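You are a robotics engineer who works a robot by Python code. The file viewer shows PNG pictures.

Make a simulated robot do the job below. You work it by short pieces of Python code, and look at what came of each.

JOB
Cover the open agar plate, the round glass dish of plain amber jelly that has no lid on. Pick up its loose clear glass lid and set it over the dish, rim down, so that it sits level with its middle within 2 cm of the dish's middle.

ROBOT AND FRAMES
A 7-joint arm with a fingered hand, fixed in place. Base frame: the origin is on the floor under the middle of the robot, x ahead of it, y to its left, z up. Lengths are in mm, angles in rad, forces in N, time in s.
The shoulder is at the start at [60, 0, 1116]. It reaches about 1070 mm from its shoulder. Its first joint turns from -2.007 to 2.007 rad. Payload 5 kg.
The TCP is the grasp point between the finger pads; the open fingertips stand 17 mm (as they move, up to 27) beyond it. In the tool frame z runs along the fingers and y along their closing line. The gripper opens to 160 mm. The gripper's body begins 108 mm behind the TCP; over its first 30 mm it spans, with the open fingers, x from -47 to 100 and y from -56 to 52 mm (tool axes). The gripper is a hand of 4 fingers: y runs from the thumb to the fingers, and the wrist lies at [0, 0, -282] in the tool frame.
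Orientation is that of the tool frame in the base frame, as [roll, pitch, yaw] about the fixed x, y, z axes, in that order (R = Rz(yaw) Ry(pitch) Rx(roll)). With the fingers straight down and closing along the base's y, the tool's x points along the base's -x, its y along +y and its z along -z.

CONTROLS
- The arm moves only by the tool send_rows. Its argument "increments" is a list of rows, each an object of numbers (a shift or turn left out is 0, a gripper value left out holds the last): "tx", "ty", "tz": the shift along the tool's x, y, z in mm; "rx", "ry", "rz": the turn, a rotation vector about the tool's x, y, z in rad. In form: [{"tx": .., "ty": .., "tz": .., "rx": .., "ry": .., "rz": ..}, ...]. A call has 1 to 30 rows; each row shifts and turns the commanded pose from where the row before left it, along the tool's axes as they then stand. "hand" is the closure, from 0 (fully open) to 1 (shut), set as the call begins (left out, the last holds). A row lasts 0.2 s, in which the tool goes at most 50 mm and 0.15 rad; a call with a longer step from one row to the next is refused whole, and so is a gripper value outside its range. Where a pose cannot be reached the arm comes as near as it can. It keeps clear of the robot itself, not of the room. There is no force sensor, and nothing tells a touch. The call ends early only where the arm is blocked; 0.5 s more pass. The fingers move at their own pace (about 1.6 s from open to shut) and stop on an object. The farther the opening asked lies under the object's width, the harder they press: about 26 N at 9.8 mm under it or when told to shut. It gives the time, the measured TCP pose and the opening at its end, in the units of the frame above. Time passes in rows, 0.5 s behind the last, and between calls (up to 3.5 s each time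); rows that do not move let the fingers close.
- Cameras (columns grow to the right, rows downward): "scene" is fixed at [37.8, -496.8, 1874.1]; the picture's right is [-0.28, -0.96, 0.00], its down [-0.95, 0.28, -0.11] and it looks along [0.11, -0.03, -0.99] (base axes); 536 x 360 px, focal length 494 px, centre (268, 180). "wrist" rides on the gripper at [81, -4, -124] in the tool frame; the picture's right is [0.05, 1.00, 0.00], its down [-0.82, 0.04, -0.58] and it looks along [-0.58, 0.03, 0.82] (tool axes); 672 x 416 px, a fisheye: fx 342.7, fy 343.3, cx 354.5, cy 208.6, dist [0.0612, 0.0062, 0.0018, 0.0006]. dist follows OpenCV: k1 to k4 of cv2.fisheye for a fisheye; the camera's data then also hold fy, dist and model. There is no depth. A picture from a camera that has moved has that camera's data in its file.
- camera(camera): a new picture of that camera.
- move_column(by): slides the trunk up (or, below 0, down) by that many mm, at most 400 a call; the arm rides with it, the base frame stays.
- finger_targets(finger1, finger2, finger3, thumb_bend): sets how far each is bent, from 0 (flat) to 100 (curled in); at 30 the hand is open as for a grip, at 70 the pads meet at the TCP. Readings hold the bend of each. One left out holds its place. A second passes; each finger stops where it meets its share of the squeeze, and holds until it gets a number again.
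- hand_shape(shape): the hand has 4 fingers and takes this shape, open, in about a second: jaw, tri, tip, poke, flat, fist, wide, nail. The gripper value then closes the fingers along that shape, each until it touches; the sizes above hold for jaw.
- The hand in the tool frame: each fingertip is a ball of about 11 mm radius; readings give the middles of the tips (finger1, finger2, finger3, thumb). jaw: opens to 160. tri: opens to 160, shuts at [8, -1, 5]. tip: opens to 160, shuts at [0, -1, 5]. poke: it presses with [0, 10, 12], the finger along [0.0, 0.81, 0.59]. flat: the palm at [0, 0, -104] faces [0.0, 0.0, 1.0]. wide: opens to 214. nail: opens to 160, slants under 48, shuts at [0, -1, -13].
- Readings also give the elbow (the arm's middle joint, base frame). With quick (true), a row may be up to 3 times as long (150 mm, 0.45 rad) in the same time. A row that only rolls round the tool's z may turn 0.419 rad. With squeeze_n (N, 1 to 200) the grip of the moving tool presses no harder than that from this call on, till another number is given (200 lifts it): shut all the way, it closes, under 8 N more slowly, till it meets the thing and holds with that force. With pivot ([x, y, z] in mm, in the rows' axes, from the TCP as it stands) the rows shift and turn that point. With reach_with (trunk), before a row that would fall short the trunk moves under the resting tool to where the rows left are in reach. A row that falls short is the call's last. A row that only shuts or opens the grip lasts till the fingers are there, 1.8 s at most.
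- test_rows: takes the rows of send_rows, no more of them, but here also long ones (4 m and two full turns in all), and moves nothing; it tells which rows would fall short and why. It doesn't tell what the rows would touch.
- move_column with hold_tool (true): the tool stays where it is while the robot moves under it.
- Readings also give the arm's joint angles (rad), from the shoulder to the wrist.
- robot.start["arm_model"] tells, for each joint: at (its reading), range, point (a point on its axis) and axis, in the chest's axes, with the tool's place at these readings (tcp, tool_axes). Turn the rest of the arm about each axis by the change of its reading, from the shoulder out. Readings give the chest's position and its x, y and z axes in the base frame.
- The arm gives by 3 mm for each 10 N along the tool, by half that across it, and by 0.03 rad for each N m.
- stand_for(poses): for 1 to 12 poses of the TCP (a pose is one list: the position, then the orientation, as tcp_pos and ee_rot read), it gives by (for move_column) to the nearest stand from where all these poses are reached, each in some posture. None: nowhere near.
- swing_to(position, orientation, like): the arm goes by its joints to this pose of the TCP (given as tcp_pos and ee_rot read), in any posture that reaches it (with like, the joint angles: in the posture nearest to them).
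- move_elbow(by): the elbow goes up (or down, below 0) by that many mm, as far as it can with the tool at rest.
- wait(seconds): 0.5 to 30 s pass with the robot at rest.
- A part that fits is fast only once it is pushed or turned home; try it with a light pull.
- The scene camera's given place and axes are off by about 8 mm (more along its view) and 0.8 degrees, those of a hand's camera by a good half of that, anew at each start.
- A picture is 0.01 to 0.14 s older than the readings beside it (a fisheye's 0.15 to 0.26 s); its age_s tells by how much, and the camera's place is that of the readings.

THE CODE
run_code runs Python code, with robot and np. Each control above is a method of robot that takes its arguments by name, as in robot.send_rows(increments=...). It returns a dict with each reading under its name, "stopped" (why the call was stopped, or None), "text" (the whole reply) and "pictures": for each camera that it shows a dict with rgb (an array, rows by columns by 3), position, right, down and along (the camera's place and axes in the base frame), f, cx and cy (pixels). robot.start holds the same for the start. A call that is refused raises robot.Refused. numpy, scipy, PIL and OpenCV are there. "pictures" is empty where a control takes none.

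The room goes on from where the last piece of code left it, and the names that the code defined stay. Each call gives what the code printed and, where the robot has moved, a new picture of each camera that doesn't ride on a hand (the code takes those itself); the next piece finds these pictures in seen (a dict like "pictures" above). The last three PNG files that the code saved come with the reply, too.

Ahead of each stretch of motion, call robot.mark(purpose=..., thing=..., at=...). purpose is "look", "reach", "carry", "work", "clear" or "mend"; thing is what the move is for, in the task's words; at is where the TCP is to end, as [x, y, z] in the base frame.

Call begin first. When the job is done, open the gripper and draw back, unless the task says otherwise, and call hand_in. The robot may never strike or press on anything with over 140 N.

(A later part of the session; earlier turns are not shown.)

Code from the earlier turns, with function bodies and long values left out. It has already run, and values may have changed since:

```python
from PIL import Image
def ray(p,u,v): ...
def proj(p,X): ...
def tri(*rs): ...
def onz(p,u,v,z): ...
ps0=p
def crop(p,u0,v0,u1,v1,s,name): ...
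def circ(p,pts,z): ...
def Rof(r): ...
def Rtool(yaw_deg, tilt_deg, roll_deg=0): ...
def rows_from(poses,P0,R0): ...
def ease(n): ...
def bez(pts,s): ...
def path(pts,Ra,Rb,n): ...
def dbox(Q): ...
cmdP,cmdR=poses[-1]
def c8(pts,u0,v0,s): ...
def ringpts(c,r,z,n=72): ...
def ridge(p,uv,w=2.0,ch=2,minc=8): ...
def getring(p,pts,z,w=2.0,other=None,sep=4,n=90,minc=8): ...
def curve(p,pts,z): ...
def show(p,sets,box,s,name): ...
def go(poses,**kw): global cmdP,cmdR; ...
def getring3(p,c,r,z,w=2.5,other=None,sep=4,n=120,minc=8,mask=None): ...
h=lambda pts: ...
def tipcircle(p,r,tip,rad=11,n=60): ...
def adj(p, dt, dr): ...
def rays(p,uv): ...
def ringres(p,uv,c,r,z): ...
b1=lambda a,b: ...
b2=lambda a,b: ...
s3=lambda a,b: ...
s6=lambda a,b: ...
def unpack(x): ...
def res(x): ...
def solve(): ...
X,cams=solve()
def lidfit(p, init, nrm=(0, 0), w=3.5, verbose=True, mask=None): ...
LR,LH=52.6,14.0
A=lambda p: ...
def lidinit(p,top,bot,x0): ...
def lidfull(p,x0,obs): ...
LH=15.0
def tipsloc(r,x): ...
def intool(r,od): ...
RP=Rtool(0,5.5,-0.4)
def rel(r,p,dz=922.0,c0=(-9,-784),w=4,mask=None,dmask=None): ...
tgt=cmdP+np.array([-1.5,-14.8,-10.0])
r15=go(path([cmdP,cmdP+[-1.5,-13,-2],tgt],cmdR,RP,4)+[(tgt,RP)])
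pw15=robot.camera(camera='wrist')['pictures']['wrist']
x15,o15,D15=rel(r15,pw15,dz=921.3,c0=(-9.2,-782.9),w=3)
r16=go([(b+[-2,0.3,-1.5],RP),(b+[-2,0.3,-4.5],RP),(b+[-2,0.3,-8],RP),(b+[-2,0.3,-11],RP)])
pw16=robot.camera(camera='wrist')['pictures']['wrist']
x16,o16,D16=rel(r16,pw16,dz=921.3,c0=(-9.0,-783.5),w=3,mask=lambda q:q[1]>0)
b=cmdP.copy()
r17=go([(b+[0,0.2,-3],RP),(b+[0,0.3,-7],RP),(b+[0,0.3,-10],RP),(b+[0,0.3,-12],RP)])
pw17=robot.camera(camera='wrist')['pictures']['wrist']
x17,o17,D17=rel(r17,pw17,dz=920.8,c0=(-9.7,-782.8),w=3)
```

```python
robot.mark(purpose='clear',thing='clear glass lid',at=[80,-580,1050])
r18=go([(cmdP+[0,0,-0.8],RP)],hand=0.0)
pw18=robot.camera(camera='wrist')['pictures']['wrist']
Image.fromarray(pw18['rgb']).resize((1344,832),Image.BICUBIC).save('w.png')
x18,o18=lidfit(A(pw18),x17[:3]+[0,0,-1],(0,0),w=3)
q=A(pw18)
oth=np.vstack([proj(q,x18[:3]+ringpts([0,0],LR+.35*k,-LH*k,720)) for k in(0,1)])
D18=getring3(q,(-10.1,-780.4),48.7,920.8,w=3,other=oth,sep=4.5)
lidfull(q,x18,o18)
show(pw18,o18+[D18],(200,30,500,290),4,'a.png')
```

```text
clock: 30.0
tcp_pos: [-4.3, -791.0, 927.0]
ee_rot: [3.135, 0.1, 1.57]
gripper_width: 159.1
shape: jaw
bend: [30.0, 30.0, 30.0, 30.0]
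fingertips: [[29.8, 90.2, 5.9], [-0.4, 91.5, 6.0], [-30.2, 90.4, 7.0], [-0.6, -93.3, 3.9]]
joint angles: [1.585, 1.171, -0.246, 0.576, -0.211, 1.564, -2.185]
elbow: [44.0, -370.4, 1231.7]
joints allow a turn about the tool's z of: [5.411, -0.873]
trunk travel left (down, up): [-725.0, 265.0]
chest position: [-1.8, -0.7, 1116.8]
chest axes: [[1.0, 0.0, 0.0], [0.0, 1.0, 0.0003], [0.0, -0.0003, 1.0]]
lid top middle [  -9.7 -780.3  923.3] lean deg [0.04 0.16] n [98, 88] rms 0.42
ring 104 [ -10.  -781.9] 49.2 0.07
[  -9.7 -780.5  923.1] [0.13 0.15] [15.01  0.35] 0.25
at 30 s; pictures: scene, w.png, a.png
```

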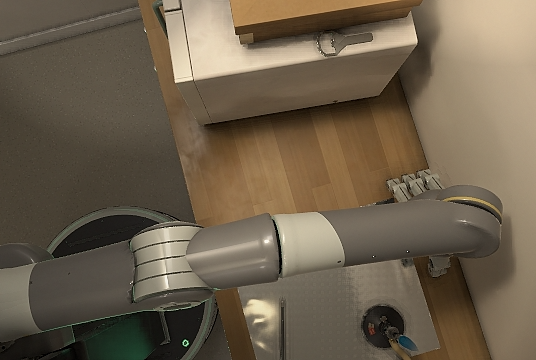

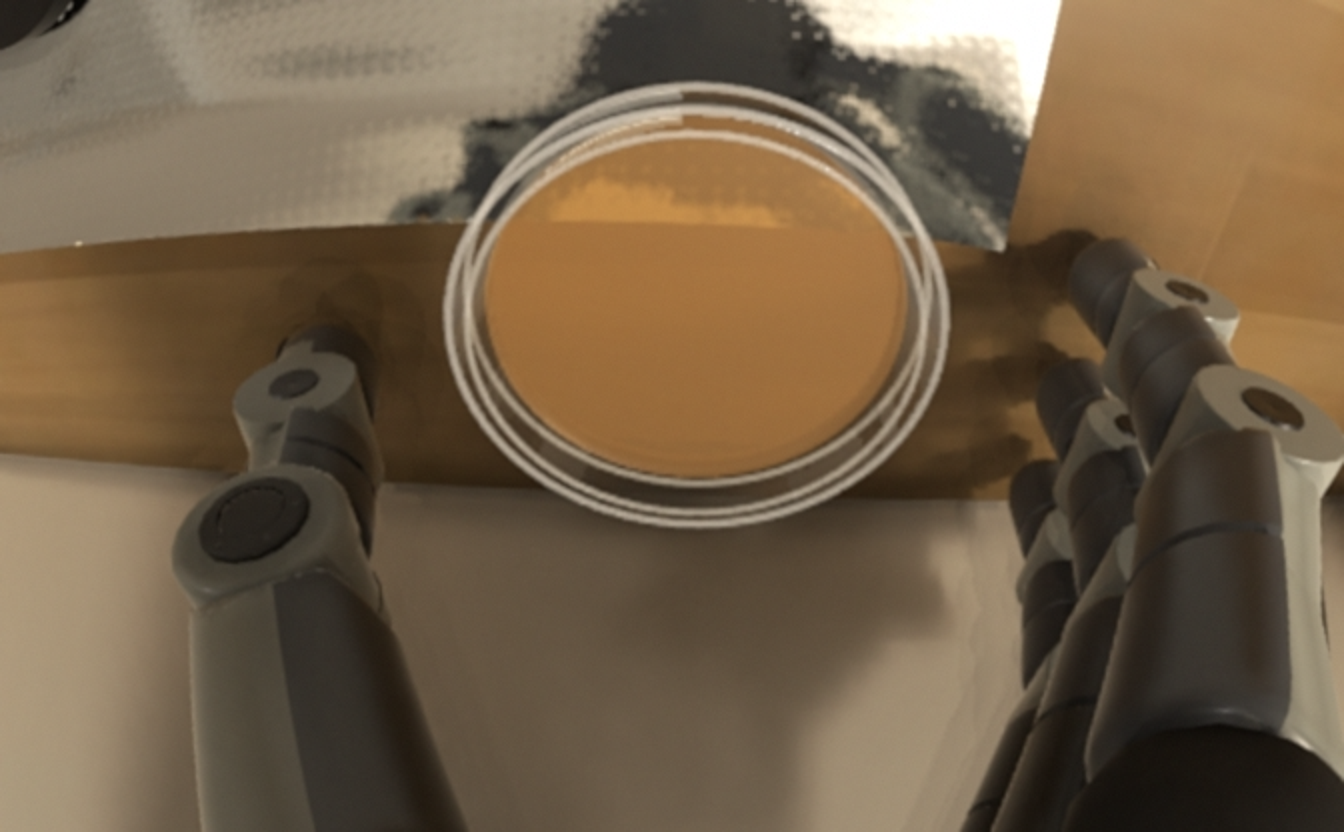

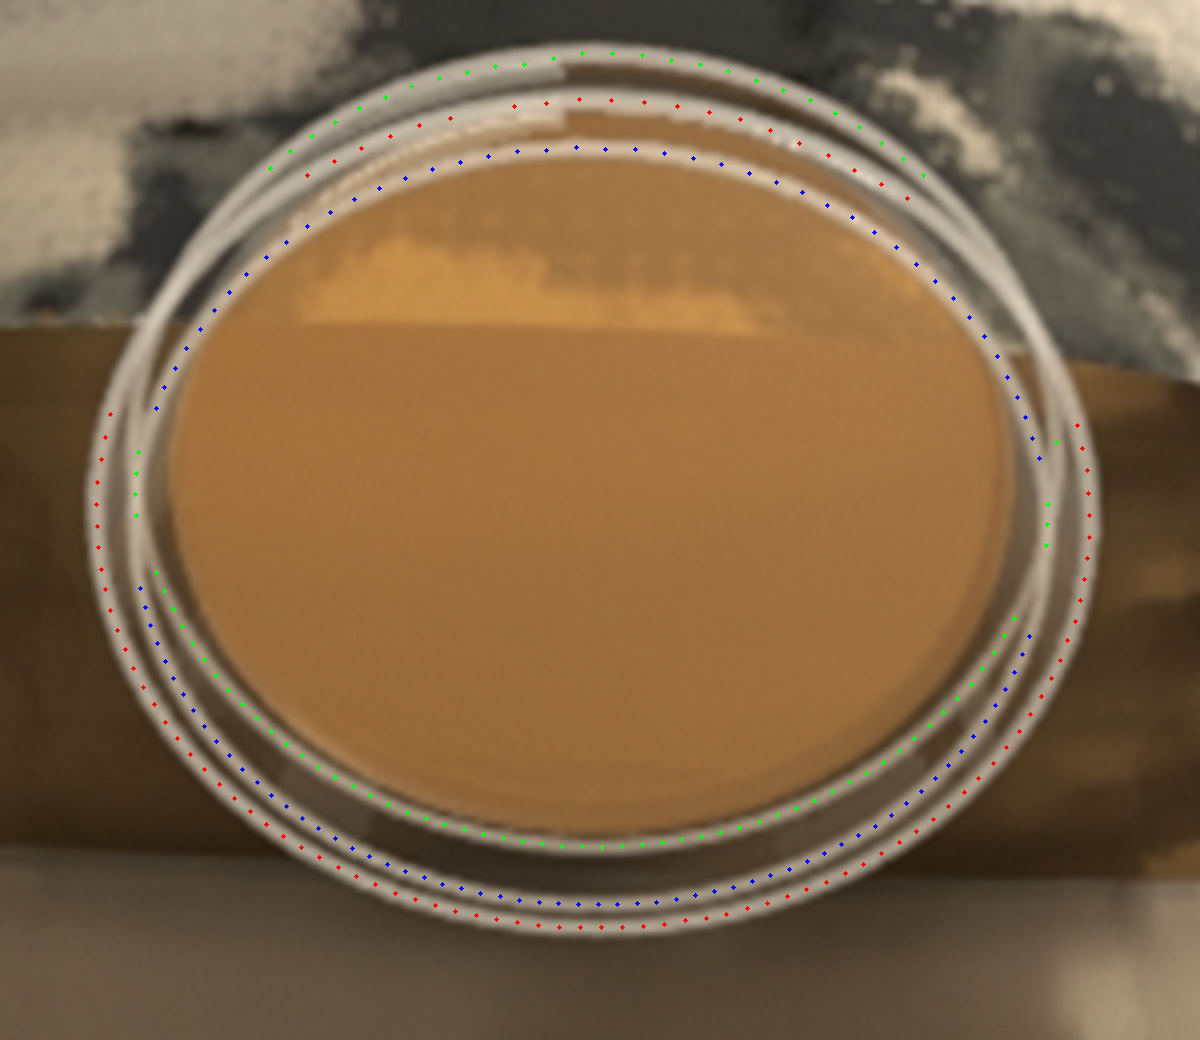

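```python
poses=path([cmdP,cmdP+[0,18,70],[30,-700,1040],[85,-580,1050]],cmdR,RP,9)
t=robot.test_rows(increments=rows_from(poses,cmdP,cmdR))['text'];print(t);assert t.startswith('every')
robot.mark(purpose='clear',thing='clear glass lid',at=[85,-580,1050])
r19=go(poses)
pw19=robot.camera(camera='wrist')['pictures']['wrist'];ps19=robot.camera(camera='scene')['pictures']['scene']
Image.fromarray(pw19['rgb']).resize((1344,832),Image.BICUBIC).save('w.png')
qs=adj(ps19,X[0:3],X[3:6])
show(ps19,[proj(qs,ringpts([-9.2,-783.7],48.8,922,24))],(372,183,462,273),10,'a.png')
Image.fromarray(np.hstack([ps0['rgb'],ps19['rgb']])).resize((1608,540),Image.BICUBIC).save('s.png')
```

```text
every row is in reach
fingertips at the last pose, as now bent (base frame): [[175.0, -551.0, 1042.0], [176.0, -580.0, 1044.0], [175.0, -610.0, 1047.0], [-7.0, -580.0, 1045.0]]
clock: 32.3
tcp_pos: [84.8, -578.7, 1047.8]
ee_rot: [3.135, 0.101, 1.57]
gripper_width: 159.6
shape: jaw
bend: [30.0, 30.0, 30.0, 30.0]
fingertips: [[29.8, 90.2, 5.9], [-0.4, 91.5, 6.0], [-30.1, 91.1, 6.4], [0.5, -92.8, 4.2]]
joint angles: [1.314, 0.384, -0.272, 1.641, -0.211, 1.21, -1.951]
elbow: [96.7, -176.5, 1460.0]
joints allow a turn about the tool's z of: [6.283, -1.222]
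trunk travel left (down, up): [-725.0, 265.0]
chest position: [-1.9, -1.0, 1116.7]
chest axes: [[1.0, -0.0001, 0.0001], [0.0001, 1.0, 0.0005], [-0.0001, -0.0005, 1.0]]
at 32 s; pictures: scene, w.png, a.png, s.png
```

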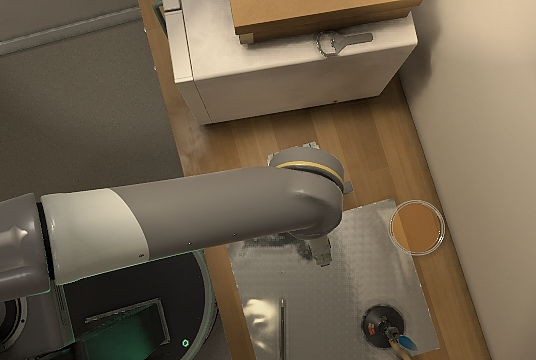

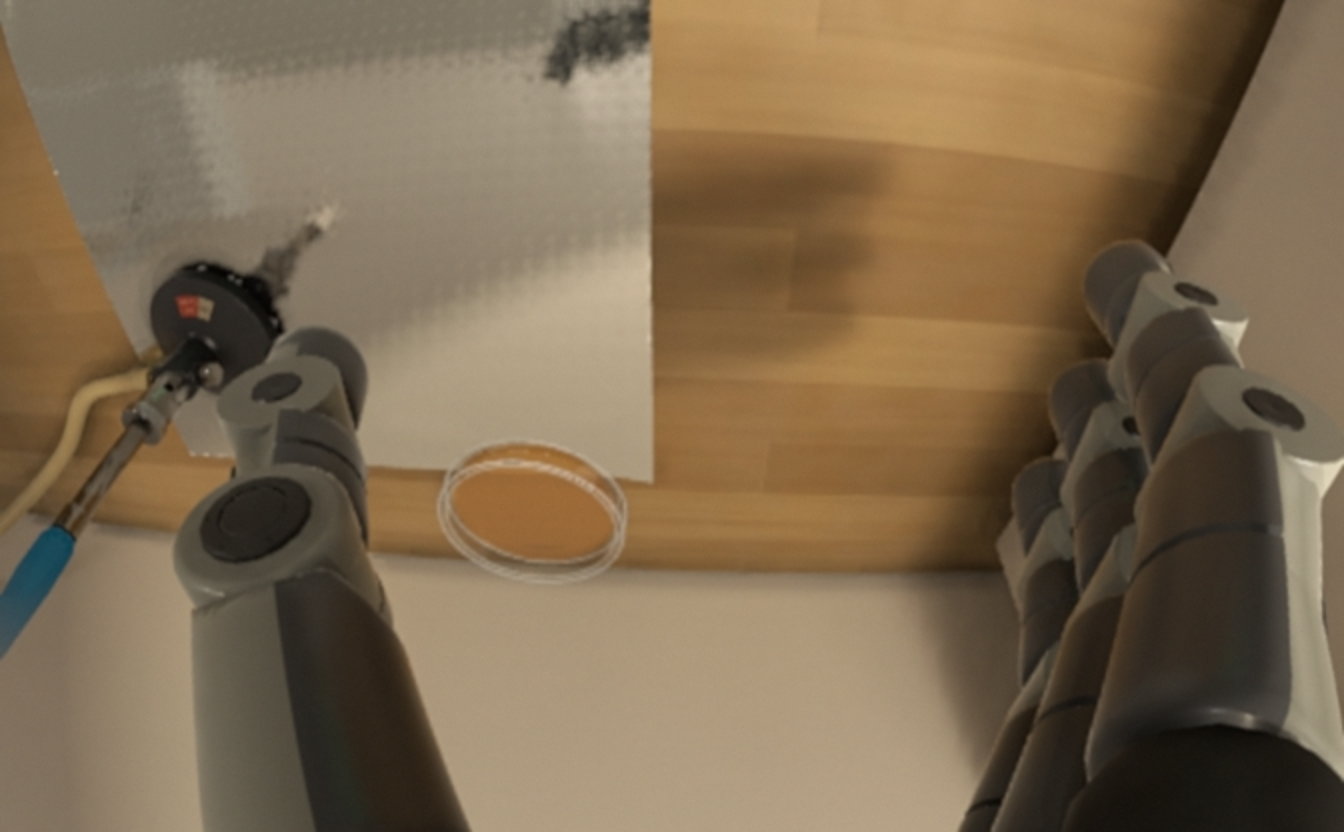

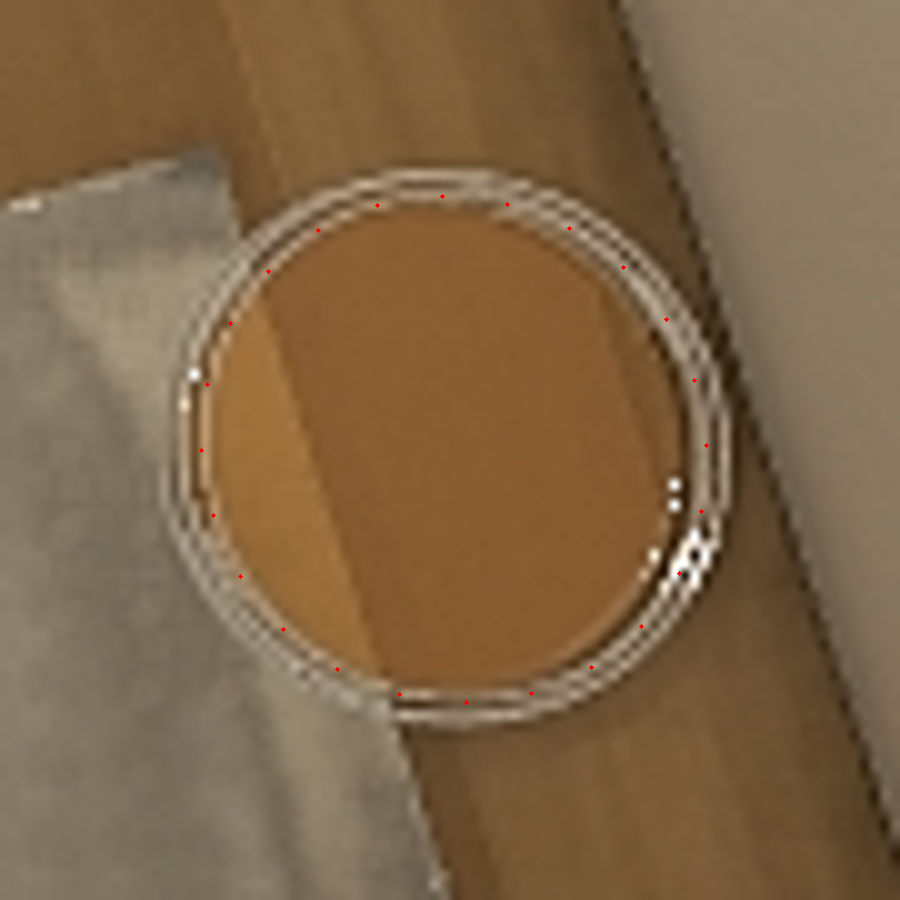

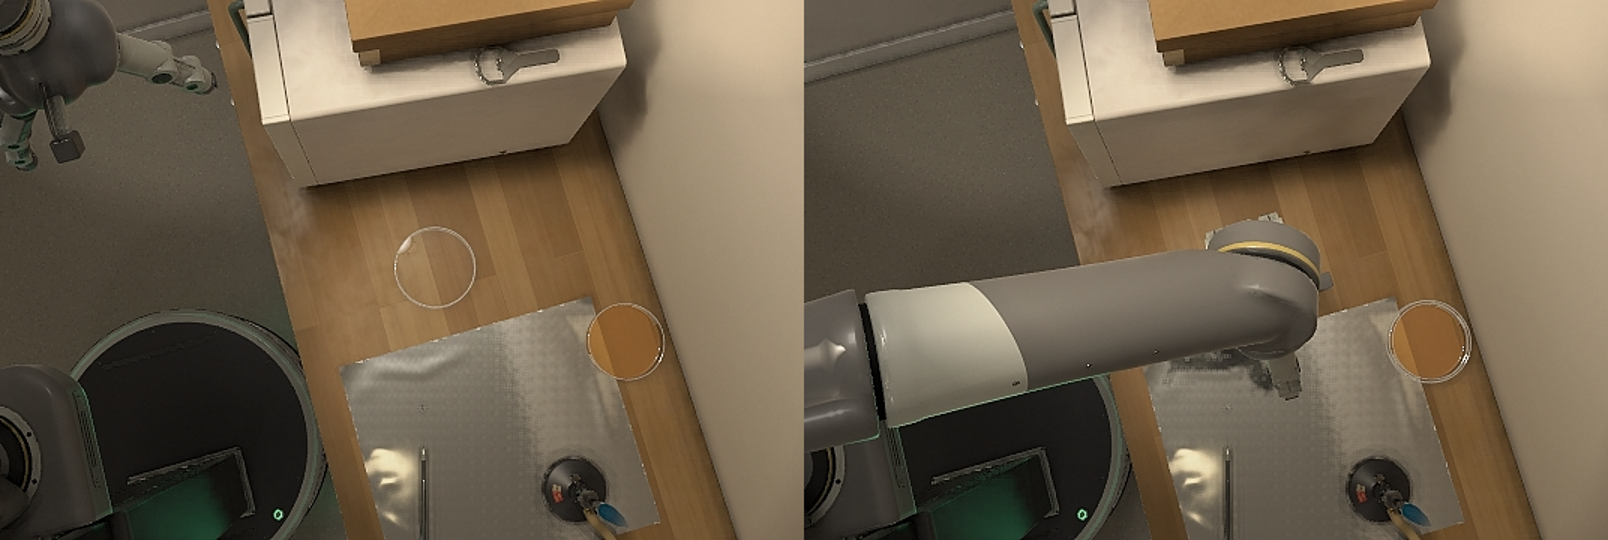

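Request:
hand_in()

```text
Handed in.
```

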